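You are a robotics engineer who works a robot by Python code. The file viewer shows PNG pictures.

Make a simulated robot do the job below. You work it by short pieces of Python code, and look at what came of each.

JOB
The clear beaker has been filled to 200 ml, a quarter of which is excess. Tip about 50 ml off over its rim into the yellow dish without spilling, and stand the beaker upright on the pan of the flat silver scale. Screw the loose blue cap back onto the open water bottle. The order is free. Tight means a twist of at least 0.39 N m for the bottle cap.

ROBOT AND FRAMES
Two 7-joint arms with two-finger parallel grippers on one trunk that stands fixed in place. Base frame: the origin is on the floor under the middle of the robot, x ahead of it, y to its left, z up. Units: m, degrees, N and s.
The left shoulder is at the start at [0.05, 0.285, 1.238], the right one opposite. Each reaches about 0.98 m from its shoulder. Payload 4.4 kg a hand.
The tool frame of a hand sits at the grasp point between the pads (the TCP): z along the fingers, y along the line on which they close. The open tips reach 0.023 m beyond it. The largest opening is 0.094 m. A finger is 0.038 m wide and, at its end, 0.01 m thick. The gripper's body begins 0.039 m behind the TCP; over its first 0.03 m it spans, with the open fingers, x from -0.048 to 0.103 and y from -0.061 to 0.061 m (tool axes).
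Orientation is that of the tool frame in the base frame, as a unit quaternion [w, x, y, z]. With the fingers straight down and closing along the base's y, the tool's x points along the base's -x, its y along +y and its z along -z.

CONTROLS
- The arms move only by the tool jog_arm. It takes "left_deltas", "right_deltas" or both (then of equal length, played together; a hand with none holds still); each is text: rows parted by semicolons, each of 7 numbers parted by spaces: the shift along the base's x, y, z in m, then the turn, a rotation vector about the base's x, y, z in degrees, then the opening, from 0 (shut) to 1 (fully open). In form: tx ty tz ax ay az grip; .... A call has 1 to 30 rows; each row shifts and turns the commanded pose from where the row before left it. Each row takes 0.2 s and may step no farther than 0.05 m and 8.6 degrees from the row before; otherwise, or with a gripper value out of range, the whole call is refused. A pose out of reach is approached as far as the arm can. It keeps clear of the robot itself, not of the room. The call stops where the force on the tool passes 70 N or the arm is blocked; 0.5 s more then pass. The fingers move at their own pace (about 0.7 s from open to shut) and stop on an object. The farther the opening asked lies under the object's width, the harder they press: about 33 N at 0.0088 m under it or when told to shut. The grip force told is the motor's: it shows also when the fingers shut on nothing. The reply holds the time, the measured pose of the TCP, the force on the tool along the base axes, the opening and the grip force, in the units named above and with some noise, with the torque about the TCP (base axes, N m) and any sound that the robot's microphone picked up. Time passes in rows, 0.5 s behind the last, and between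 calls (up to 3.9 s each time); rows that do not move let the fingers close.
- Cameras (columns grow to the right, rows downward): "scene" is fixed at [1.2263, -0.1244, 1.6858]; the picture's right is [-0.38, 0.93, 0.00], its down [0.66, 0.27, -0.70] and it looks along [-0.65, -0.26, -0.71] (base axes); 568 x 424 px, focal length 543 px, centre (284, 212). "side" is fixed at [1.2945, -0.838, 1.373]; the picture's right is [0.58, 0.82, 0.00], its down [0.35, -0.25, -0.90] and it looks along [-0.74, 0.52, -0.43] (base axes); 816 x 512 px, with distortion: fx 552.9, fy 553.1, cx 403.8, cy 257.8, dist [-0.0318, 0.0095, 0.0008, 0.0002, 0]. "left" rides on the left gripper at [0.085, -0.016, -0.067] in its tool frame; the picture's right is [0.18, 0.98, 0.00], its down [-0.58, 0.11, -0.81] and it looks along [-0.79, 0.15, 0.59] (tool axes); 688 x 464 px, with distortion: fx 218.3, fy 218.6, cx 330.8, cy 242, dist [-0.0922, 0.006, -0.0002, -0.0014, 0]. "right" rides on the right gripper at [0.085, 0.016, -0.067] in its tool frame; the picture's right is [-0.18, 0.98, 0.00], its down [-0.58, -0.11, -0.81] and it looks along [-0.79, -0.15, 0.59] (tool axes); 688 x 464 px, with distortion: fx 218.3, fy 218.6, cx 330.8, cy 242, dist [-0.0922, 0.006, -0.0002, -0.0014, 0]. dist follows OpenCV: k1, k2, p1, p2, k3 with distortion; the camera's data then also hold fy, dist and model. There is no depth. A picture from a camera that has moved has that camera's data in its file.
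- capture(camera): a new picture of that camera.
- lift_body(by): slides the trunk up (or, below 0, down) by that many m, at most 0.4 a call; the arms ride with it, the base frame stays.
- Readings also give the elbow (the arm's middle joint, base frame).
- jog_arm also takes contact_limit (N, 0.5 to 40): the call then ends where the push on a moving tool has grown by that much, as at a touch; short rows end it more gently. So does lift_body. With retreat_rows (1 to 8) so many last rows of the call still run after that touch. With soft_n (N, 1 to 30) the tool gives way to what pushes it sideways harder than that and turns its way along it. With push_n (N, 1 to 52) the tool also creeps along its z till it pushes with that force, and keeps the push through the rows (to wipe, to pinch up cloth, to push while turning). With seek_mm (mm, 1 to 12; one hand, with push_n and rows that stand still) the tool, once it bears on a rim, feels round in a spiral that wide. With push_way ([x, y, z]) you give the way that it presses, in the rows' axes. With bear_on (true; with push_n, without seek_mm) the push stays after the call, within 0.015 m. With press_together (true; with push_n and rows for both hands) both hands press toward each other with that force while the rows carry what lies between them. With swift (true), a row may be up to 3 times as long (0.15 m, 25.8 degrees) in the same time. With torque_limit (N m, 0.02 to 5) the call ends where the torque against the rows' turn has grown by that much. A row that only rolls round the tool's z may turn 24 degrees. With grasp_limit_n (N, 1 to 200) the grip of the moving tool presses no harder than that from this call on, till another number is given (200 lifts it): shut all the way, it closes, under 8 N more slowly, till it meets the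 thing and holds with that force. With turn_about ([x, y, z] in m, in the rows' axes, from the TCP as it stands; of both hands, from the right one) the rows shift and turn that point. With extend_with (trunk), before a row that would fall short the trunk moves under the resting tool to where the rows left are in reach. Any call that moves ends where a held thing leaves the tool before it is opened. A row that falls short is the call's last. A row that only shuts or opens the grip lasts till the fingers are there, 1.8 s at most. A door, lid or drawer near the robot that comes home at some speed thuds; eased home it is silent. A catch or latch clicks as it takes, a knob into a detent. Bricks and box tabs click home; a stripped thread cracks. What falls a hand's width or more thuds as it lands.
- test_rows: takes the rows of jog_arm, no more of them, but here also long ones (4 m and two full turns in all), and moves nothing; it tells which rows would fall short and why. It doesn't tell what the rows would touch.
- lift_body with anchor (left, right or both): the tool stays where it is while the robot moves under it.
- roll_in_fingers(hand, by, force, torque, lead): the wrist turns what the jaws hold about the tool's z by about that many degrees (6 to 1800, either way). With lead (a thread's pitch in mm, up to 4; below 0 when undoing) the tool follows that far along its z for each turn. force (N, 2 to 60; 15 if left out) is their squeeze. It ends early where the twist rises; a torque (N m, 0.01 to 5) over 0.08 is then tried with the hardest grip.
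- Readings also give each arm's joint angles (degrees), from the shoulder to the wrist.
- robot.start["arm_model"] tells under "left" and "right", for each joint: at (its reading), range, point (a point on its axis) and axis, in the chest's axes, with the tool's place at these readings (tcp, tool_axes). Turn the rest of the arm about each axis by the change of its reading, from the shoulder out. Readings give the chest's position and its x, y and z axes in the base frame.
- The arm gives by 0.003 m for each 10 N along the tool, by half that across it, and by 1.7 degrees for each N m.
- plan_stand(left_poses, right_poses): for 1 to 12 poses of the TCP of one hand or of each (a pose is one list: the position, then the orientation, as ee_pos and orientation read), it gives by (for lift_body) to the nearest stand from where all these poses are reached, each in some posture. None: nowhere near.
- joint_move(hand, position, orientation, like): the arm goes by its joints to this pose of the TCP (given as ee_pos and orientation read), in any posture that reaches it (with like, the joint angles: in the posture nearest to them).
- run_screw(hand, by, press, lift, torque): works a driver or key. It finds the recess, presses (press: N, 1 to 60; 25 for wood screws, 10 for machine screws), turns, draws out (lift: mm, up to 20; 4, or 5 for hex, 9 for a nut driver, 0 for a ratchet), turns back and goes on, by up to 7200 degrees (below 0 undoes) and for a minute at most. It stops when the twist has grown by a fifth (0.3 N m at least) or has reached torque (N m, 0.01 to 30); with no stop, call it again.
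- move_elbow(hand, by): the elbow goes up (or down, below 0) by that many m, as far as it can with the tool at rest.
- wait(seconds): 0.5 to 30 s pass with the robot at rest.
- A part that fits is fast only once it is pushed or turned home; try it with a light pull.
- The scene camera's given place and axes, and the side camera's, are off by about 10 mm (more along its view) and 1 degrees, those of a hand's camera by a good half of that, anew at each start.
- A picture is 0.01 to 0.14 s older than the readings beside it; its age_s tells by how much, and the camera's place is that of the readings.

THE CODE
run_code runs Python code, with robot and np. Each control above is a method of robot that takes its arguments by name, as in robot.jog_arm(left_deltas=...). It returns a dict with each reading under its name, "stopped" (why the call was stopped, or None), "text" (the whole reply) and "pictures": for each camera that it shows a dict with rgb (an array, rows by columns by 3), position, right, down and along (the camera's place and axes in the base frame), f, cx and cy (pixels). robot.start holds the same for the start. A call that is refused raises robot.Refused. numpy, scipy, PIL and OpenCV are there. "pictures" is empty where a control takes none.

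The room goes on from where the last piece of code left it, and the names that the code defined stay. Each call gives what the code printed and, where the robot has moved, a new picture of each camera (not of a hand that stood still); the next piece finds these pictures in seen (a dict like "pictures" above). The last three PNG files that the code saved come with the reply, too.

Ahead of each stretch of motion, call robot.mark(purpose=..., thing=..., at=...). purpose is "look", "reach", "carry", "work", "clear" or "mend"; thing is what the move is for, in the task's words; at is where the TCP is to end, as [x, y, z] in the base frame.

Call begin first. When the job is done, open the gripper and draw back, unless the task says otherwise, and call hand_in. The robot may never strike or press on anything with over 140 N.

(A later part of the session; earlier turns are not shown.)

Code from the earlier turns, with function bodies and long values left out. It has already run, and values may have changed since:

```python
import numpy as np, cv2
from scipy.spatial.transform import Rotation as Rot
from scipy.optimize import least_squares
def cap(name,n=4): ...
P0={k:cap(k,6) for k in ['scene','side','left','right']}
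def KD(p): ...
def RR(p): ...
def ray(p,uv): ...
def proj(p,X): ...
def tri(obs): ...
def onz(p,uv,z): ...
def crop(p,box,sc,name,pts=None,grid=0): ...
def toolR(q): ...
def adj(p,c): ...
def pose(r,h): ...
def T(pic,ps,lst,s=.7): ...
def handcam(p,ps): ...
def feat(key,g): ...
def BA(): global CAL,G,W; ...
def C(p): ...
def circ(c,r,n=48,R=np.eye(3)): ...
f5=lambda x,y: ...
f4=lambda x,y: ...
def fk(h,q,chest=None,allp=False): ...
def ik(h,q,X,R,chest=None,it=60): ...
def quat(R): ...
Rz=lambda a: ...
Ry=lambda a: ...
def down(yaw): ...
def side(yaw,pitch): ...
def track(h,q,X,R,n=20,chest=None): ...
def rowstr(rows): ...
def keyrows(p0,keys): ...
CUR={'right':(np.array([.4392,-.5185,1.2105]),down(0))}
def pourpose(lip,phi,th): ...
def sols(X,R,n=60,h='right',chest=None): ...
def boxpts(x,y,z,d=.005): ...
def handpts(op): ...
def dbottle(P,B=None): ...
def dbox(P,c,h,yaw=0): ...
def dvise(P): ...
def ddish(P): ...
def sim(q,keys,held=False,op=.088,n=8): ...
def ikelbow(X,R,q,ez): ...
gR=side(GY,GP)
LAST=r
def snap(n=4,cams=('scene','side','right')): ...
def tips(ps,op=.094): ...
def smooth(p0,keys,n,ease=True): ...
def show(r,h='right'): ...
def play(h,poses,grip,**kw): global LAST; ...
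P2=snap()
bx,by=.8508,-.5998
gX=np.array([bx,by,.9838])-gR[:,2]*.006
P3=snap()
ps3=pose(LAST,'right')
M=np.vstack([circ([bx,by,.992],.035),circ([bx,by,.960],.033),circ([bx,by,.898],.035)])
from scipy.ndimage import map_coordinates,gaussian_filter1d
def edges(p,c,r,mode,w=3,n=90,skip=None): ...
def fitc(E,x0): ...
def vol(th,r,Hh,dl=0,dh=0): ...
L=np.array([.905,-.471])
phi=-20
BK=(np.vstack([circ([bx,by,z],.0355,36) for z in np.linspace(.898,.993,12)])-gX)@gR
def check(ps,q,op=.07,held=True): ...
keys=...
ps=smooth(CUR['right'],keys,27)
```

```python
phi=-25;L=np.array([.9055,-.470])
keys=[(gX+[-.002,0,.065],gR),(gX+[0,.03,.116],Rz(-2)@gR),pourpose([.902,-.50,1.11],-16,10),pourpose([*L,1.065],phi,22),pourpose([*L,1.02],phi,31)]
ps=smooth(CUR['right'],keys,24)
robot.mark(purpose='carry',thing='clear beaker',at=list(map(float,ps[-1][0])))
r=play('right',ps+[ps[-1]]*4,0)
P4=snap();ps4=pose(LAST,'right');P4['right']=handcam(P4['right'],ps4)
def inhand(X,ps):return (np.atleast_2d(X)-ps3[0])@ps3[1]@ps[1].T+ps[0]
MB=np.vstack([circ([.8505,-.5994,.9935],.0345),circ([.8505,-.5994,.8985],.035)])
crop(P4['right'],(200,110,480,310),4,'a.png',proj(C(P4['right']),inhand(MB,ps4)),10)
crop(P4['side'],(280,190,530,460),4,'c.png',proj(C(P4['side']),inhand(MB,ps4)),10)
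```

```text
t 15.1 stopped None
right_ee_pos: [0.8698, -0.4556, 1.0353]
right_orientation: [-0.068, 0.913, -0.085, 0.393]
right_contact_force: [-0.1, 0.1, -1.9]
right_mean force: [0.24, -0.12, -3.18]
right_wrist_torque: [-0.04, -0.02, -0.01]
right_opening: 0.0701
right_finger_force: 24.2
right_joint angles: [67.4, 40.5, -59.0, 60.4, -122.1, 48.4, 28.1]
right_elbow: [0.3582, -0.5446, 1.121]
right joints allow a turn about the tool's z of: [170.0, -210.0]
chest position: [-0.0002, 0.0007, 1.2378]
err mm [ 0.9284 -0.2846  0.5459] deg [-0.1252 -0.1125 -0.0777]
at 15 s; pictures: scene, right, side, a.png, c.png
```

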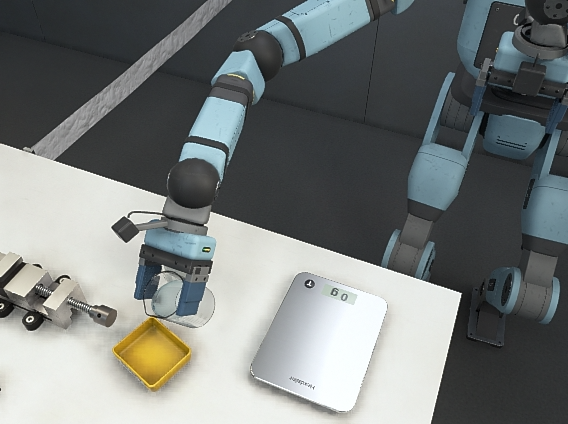

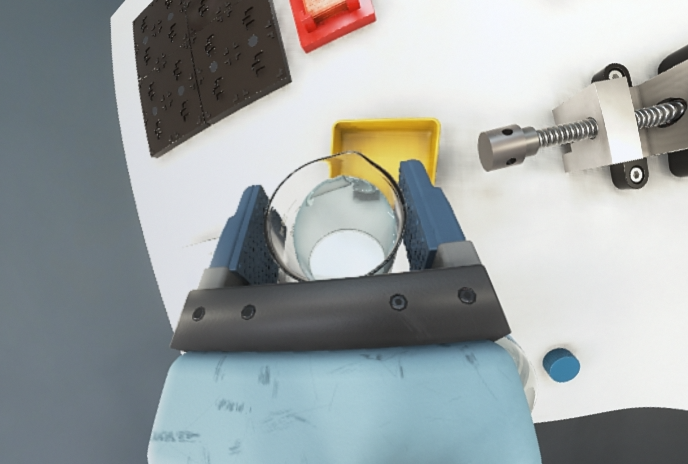

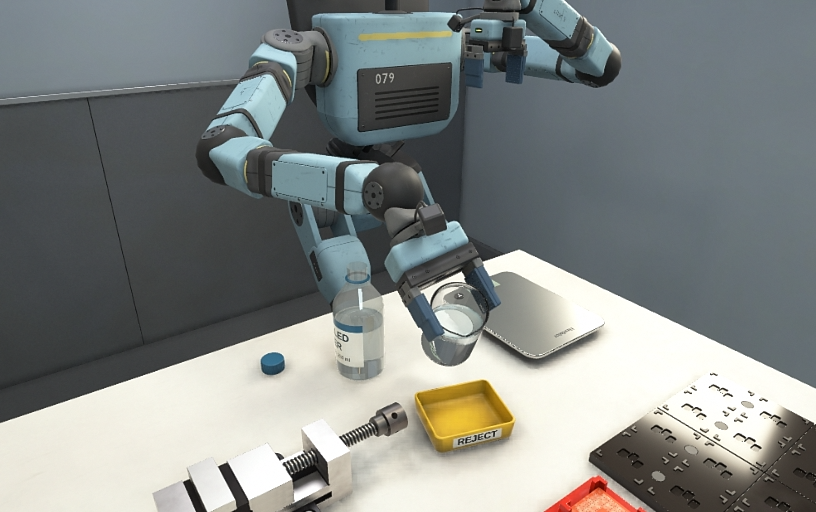

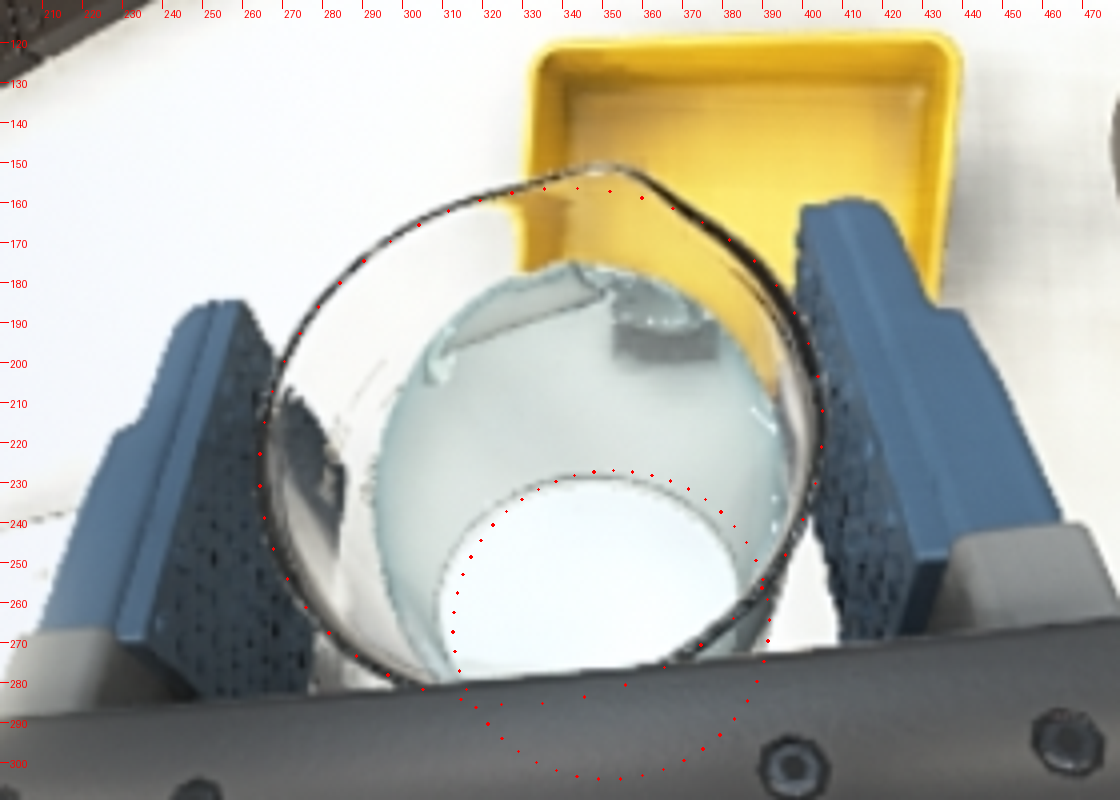

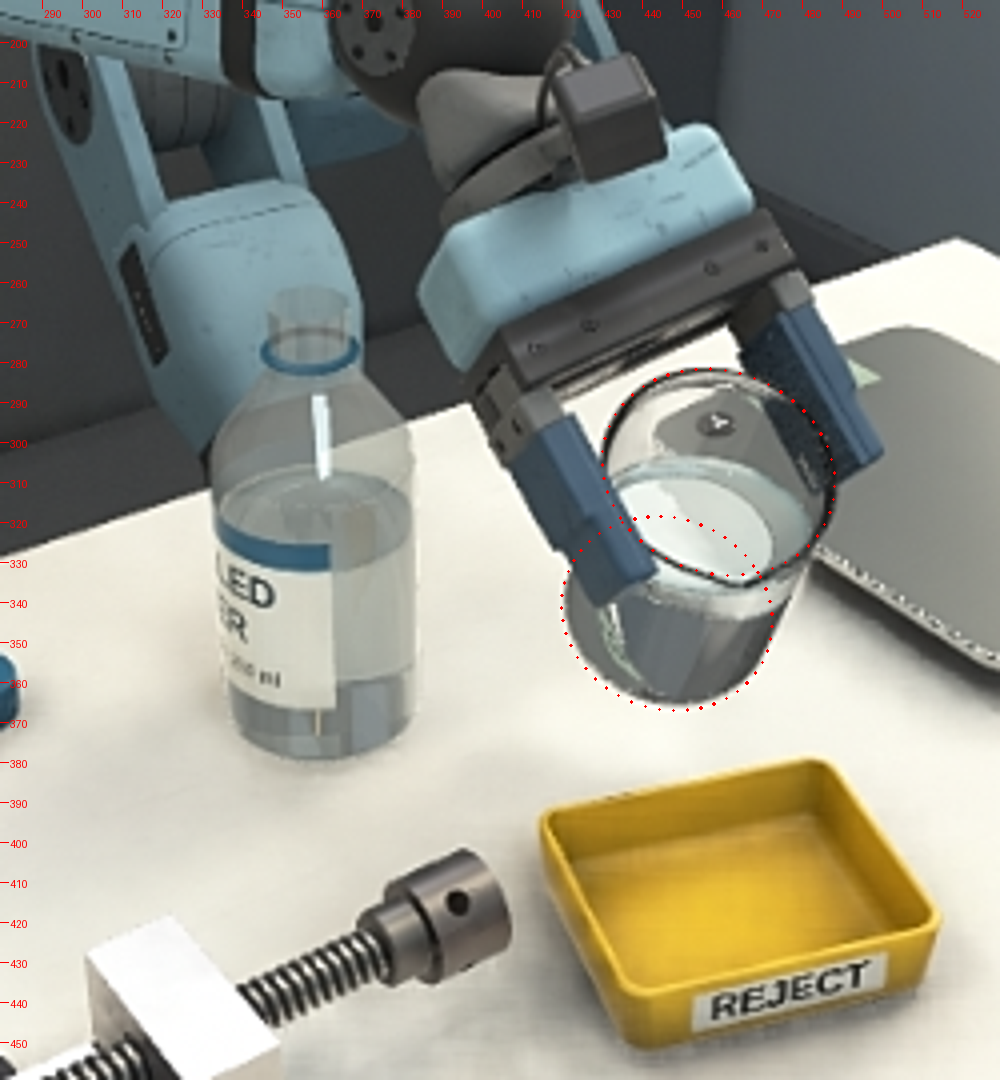

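```python
robot.mark(purpose='work',thing='clear beaker',at=list(map(float,pourpose([*L,.966],phi,54)[0])))
r=robot.wait(seconds=6);show(r);LAST=r
RI=.0335;FB=.0332;ZR=.9935
def waterline(ps,V,n=90):
    Rb=ps[1]@ps3[1].T;up=Rb.T@[0,0,1];a=np.linspace(0,2*np.pi,n,endpoint=False)
    x,y=RI*np.cos(a),RI*np.sin(a);z=ZR-FB-(200-V)*1e-6/(np.pi*RI**2)-(up[0]*x+up[1]*y)/up[2]
    return inhand(np.c_[.8505+x,-.5994+y,z],ps)
ps4=pose(r,'right');P4=snap();P4['right']=handcam(P4['right'],ps4)
print('lip',inhand([.887,-.5994,.9935],ps4),'tilt',np.degrees(np.arccos((ps4[1]@ps3[1].T)[2,2])))
crop(P4['right'],(250,130,430,300),6,'a.png',proj(C(P4['right']),waterline(ps4,200)),10)
crop(P4['side'],(400,270,520,380),9,'c.png',proj(C(P4['side']),waterline(ps4,200)),10)
crop(P4['scene'],(120,250,230,340),10,'b.png',proj(C(P4['scene']),waterline(ps4,200)),10)
```

```text
t 21.2 stopped None
right_ee_pos: [0.8698, -0.4556, 1.0353]
right_orientation: [-0.068, 0.913, -0.085, 0.393]
right_contact_force: [0.2, -0.6, -3.0]
right_mean force: [0.02, -0.04, -2.97]
right_wrist_torque: [-0.03, -0.04, 0.02]
right_opening: 0.0701
right_finger_force: 23.7
right_joint angles: [67.4, 40.5, -59.0, 60.4, -122.1, 48.4, 28.1]
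right_elbow: [0.3582, -0.5446, 1.121]
chest position: [-0.0002, 0.0007, 1.2378]
lip [[ 0.907  -0.4704  1.0196]] tilt 30.580924125107
at 21 s; pictures: scene, side, a.png, c.png, b.png
```

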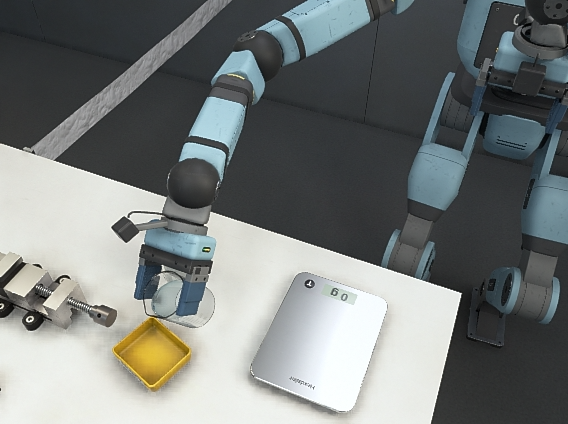

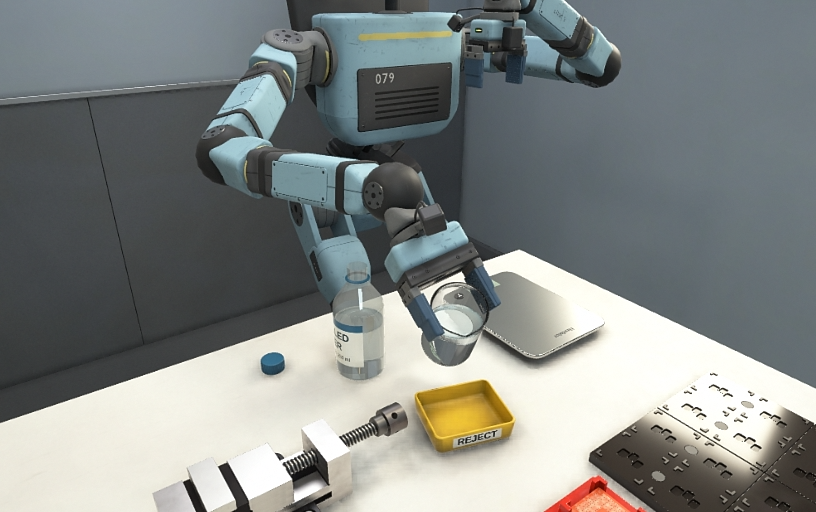

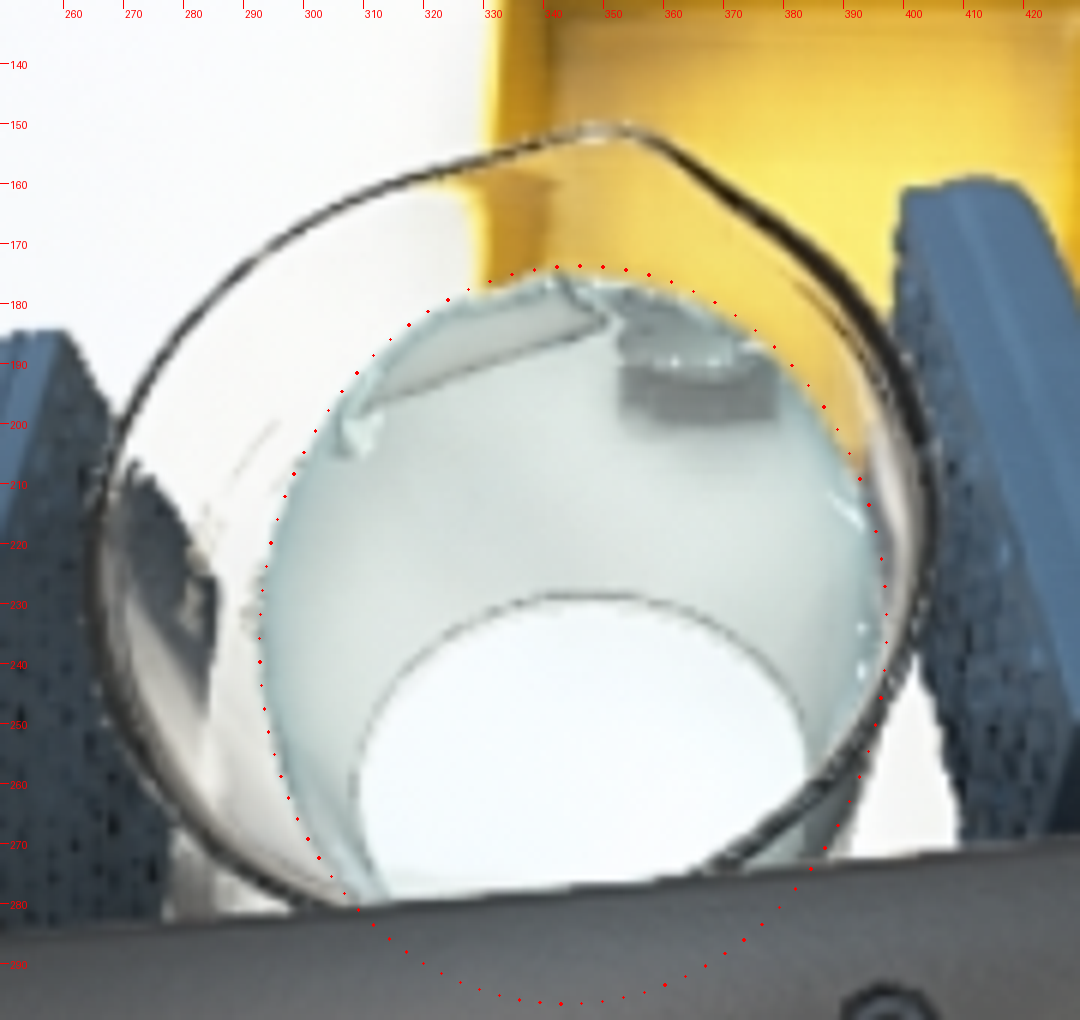

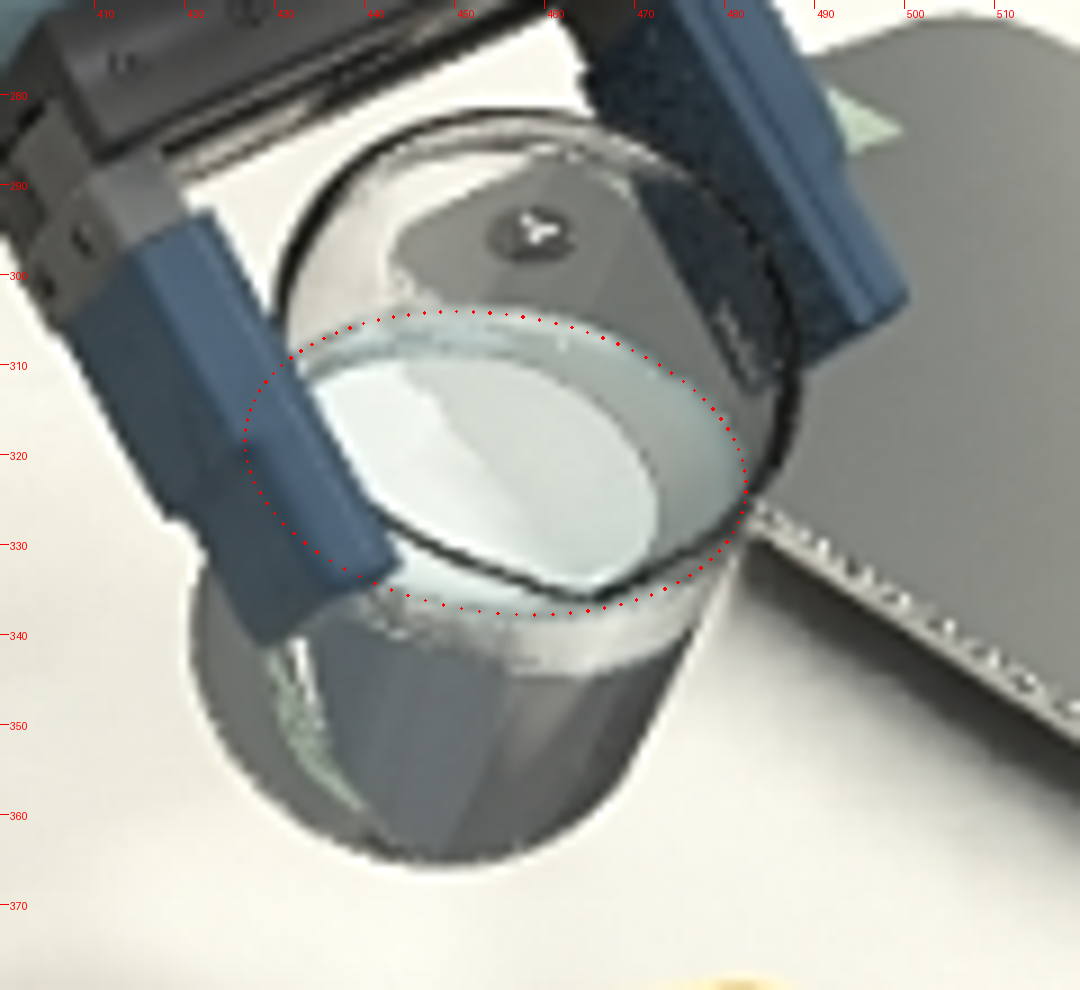

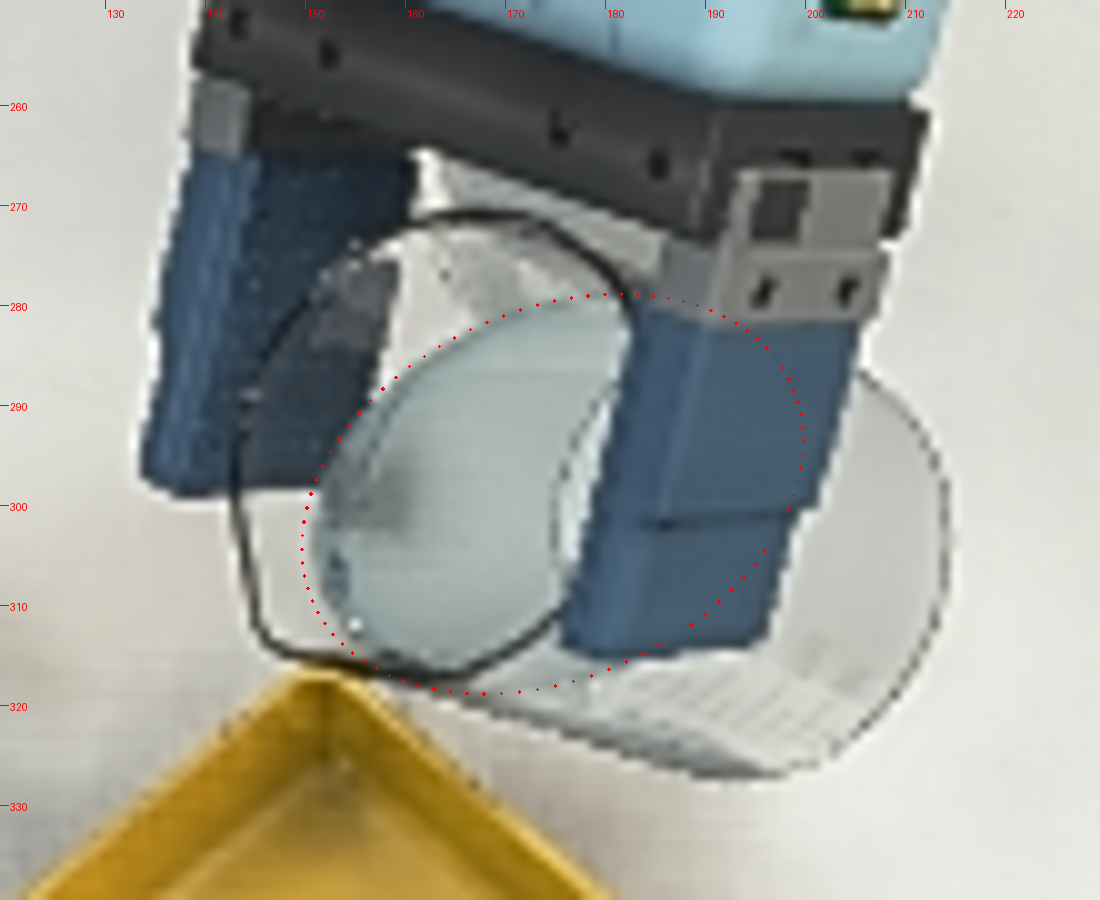

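```python
def lipz(th):return .898+.095*np.cos(np.radians(th))+.011+.0296*np.clip((43-th)/12,0,None)**2
ths=[31.4,32.5,34.2,36.2,38.2,40,41.5,42.7,43.7,44.6,45.5,46.4,47.3,48.2,49,49.8,50.5,51.1,51.6,52]
ps=[pourpose([*L,lipz(t)],phi,t) for t in ths]
H=handpts(.07);print(min(dbottle(H@R.T+x) for x,R in ps),min(ddish(BK@R.T+x) for x,R in ps))
r=play('right',ps+[ps[-1]]*3,0)
P5=snap(2);ps5=pose(LAST,'right');P5['right']=handcam(P5['right'],ps5)
print('tilt',np.degrees(np.arccos((ps5[1]@ps3[1].T)[2,2])))
crop(P5['side'],(380,290,540,460),6,'c.png',proj(C(P5['side']),waterline(ps5,165)),10)
crop(P5['scene'],(100,270,230,400),8,'b.png',proj(C(P5['scene']),waterline(ps5,165)),10)
r=robot.wait(seconds=5);show(r);LAST=r
```

```text
0.01653412813408336 0.010779620307223512
t 25.9 stopped None
right_ee_pos: [0.8752, -0.4587, 0.9963]
right_orientation: [-0.123, 0.957, -0.124, 0.23]
right_contact_force: [-0.1, -0.1, -2.9]
right_mean force: [0.06, 0.18, -2.62]
right_wrist_torque: [-0.04, -0.08, 0.01]
right_opening: 0.0701
right_finger_force: 24.0
right_joint angles: [71.4, 32.1, -57.4, 40.6, -107.5, 63.2, 16.0]
right_elbow: [0.3973, -0.4953, 1.1326]
right joints allow a turn about the tool's z of: [160.0, -190.0]
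chest position: [-0.0003, 0.0007, 1.2378]
err mm [-0.8355 -0.044   0.9174] deg [-0.1975 -0.2269  0.0468]
tilt 51.4464437507336
t 36.2 stopped None
right_ee_pos: [0.8758, -0.4589, 0.9968]
right_orientation: [-0.125, 0.958, -0.125, 0.226]
right_contact_force: [0.0, 0.5, -3.2]
right_mean force: [0.02, 0.02, -2.65]
right_wrist_torque: [-0.05, -0.09, 0.02]
right_opening: 0.0701
right_finger_force: 23.6
right_joint angles: [71.6, 31.9, -57.3, 40.0, -107.2, 63.7, 15.8]
right_elbow: [0.3997, -0.494, 1.1302]
chest position: [-0.0003, 0.0007, 1.2378]
at 36 s; pictures: scene, right, side, c.png, b.png
```

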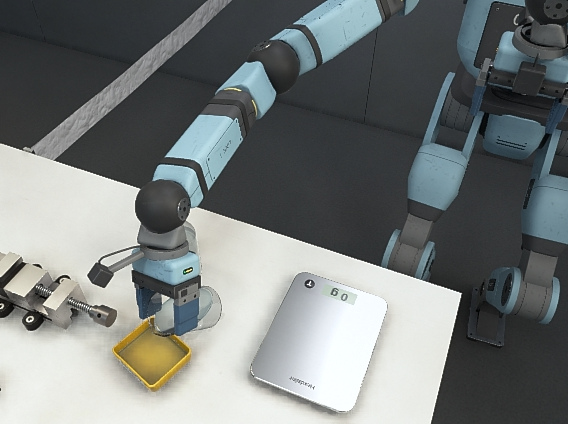

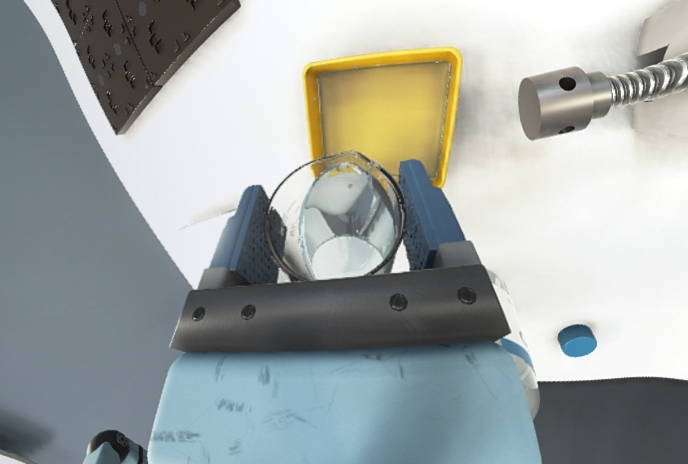

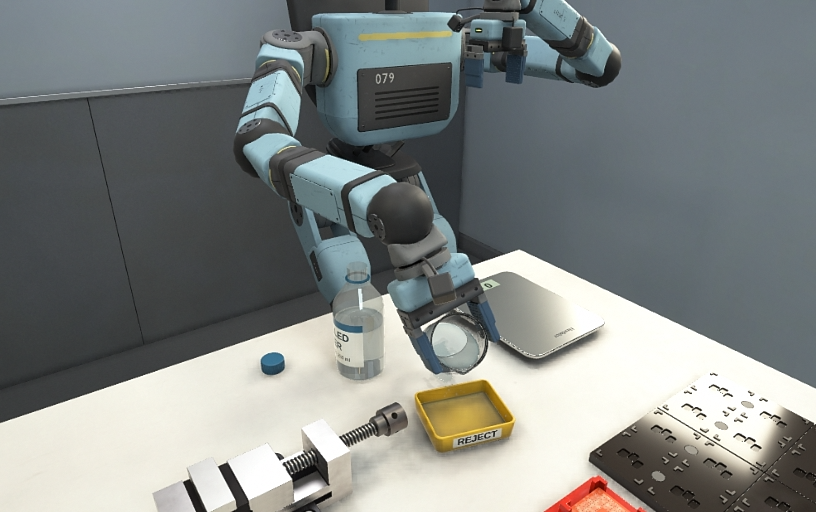

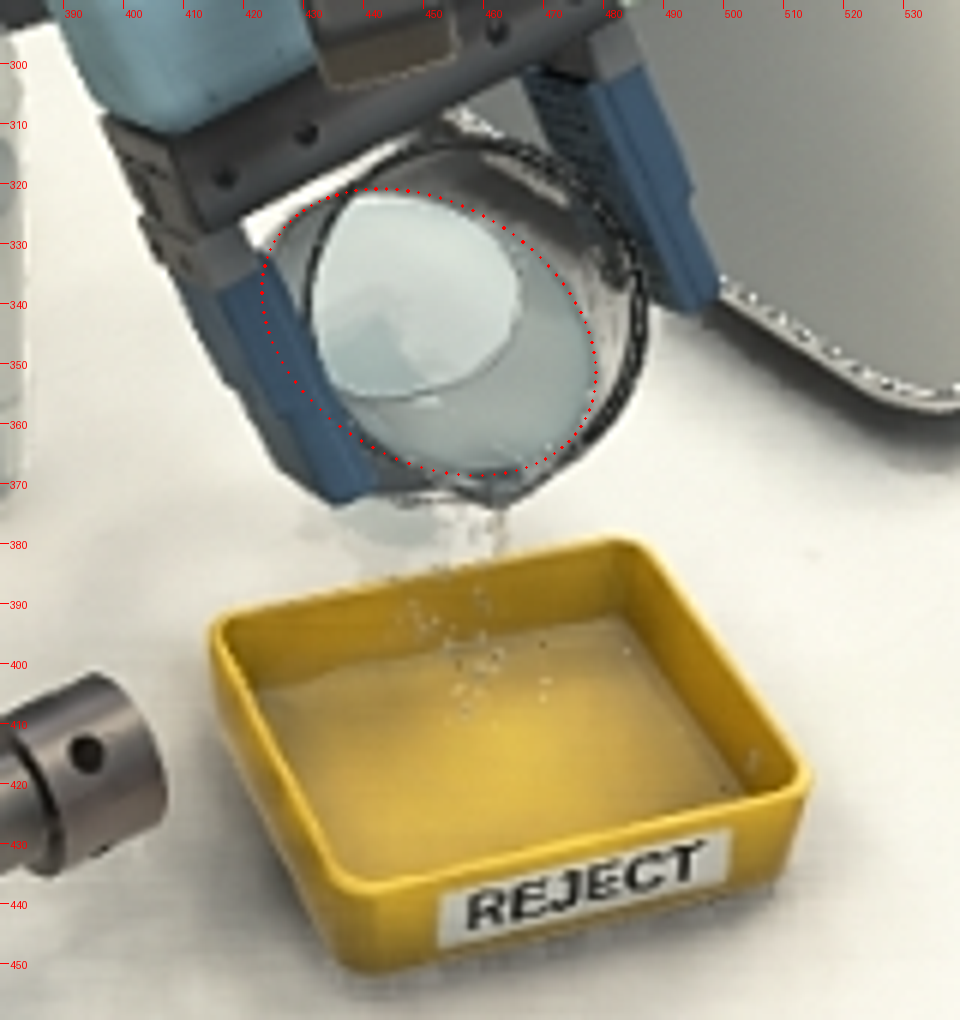

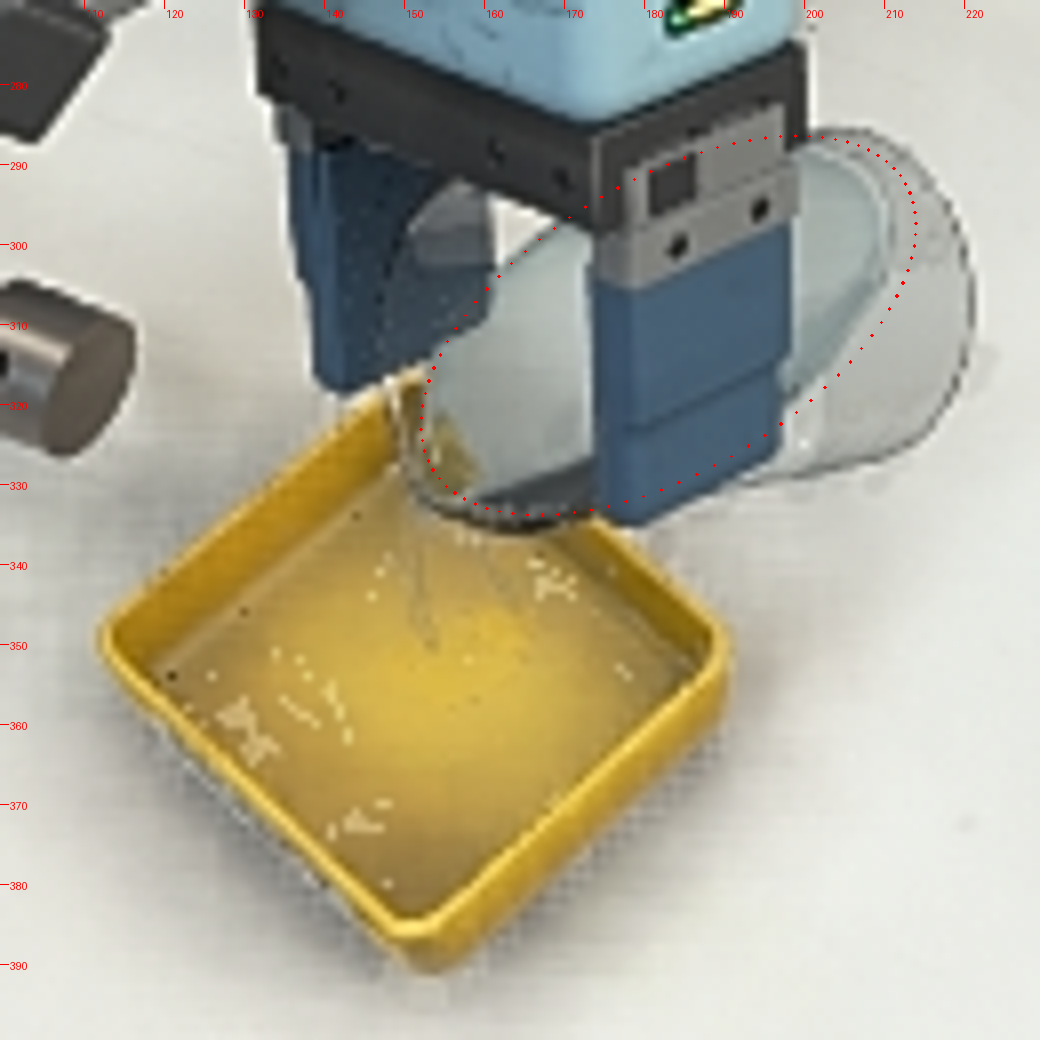

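```python
P6=snap(8);ps6=pose(LAST,'right');P6['right']=handcam(P6['right'],ps6)
def enh(p,lo=130,hi=240):
    q=dict(p);q['rgb']=np.clip((p['rgb'].astype(float)-lo)/(hi-lo)*255,0,255);return q
crop(enh(P6['side'],60),(405,345,505,425),11,'a.png',None,10)
crop(enh(P5['side'],60),(405,345,505,425),11,'b.png',None,10)
crop(P6['right'],(250,40,480,290),5,'c.png',proj(C(P6['right']),waterline(ps6,165)),10)
for uv in[(435,376),(453,376),(445,380.5),(445,373)]:print(onz(C(P6['side']),uv,.898))
print(inhand([[.8855,-.5994,z] for z in(.9935,.97,.95,.93,.8985)],ps6))
```

```text
[ 0.8234 -0.4446  0.898 ]
[ 0.8375 -0.4244  0.898 ]
[ 0.8389 -0.4396  0.898 ]
[ 0.8261 -0.4292  0.898 ]
[[ 0.9045 -0.4696  0.9688]
 [ 0.8877 -0.4618  0.9543]
 [ 0.8734 -0.4552  0.942 ]
 [ 0.8591 -0.4487  0.9296]
 [ 0.8365 -0.4383  0.9102]]
at 36 s; pictures: a.png, b.png, c.png
```

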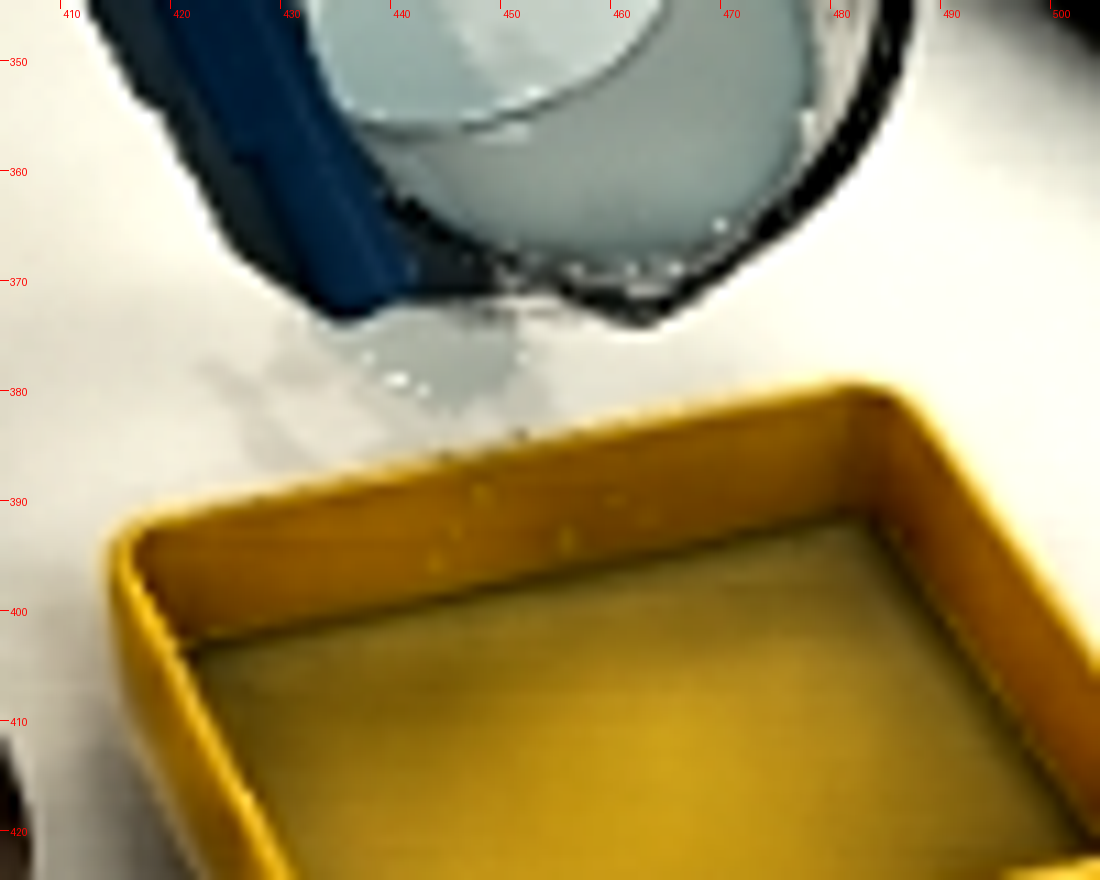

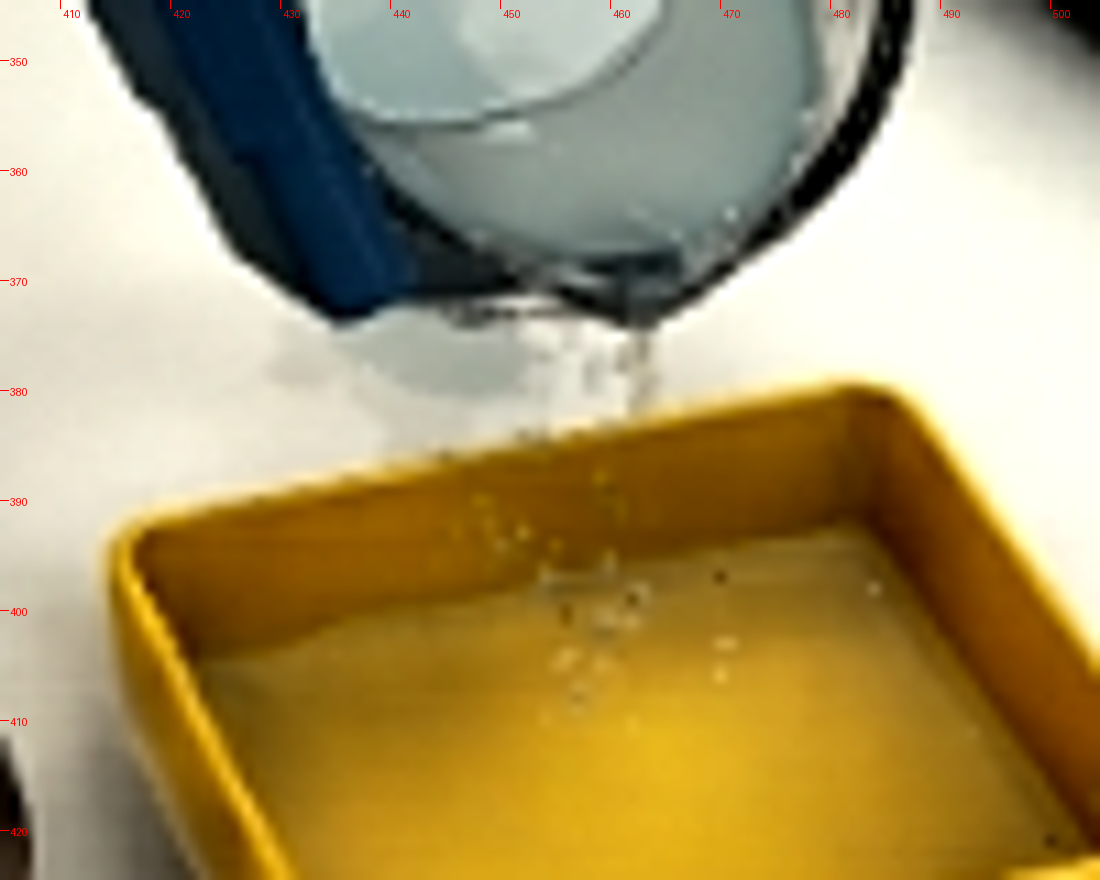

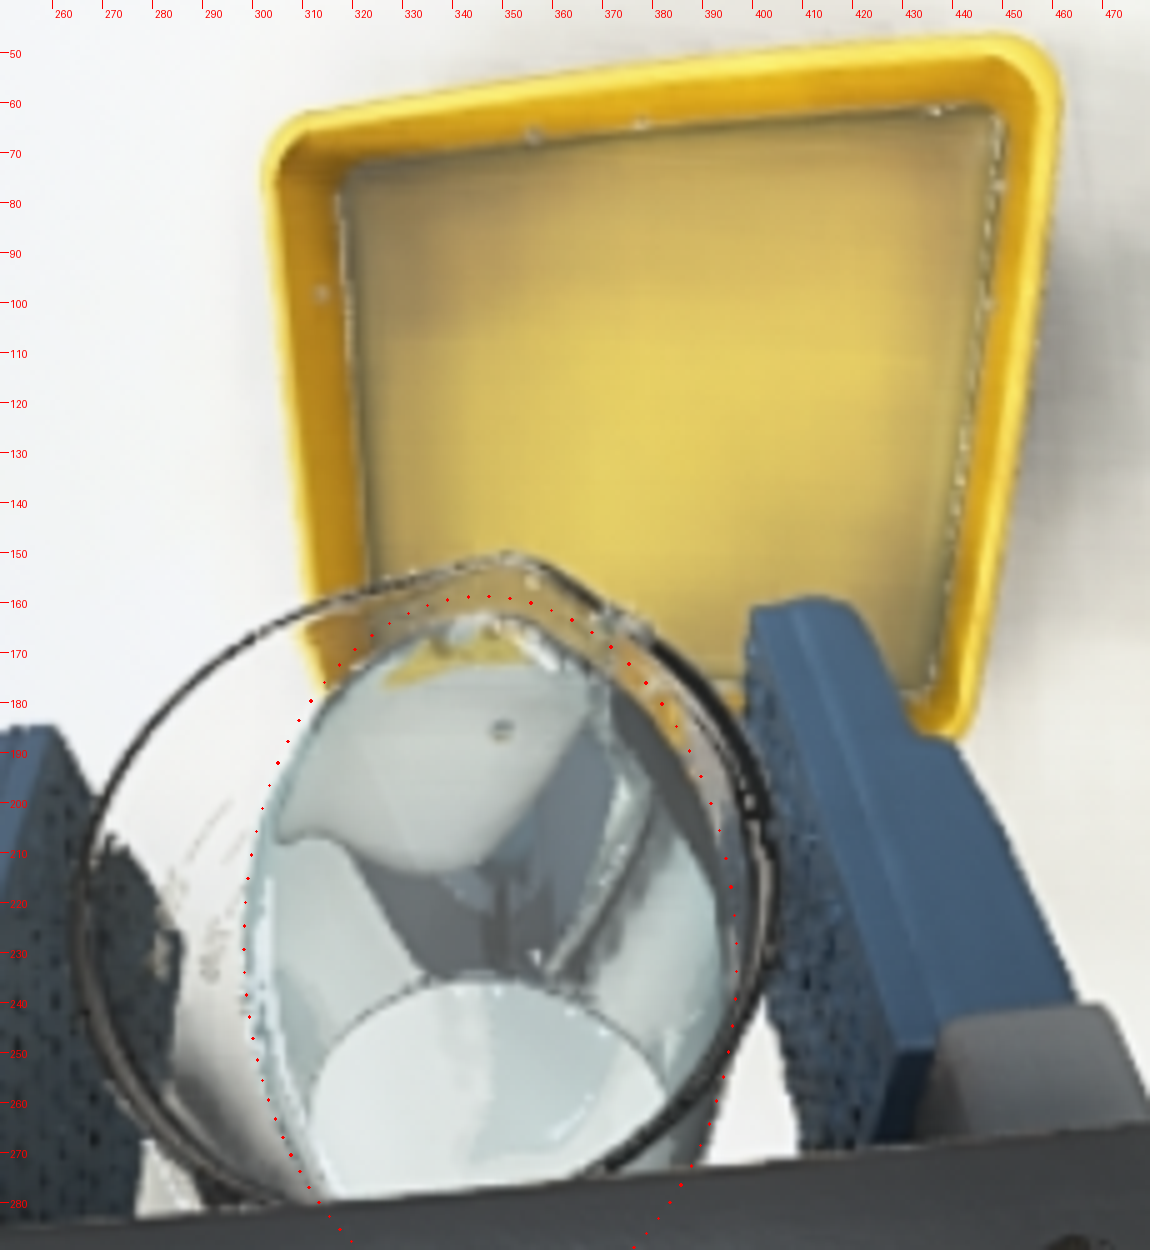

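```python
def wl(ps,V,ri=.033,fb=.0332,c=(.8505,-.5994),n=90):
    Rb=ps[1]@ps3[1].T;up=Rb.T@[0,0,1];a=np.linspace(0,2*np.pi,n,endpoint=False)
    x,y=ri*np.cos(a),ri*np.sin(a);z=ZR-fb-(200-V)*1e-6/(np.pi*ri**2)-(up[0]*x+up[1]*y)/up[2]
    return inhand(np.c_[c[0]+x,c[1]+y,z],ps)
print('tilt',np.degrees(np.arccos((ps6[1]@ps3[1].T)[2,2])))
print('stream end',onz(C(P5['scene']),(153.5,350),.905),onz(C(P5['scene']),(164,346),.905))
crop(enh(P6['scene'],40),(135,270,230,345),12,'a.png',np.vstack([proj(C(P6['scene']),wl(ps6,160,n=60)),proj(C(P6['scene']),inhand(MB,ps6))]),10)
crop(enh(P6['side'],40),(410,305,500,385),12,'b.png',np.vstack([proj(C(P6['side']),wl(ps6,160,n=60)),proj(C(P6['side']),inhand(MB,ps6))]),10)
crop(P4['right'],(315,105,455,200),9,'c.png',None,10)
```

```text
tilt 51.97659108749505
stream end [ 0.9062 -0.4802  0.905 ] [ 0.8933 -0.4685  0.905 ]
at 36 s; pictures: a.png, b.png, c.png
```

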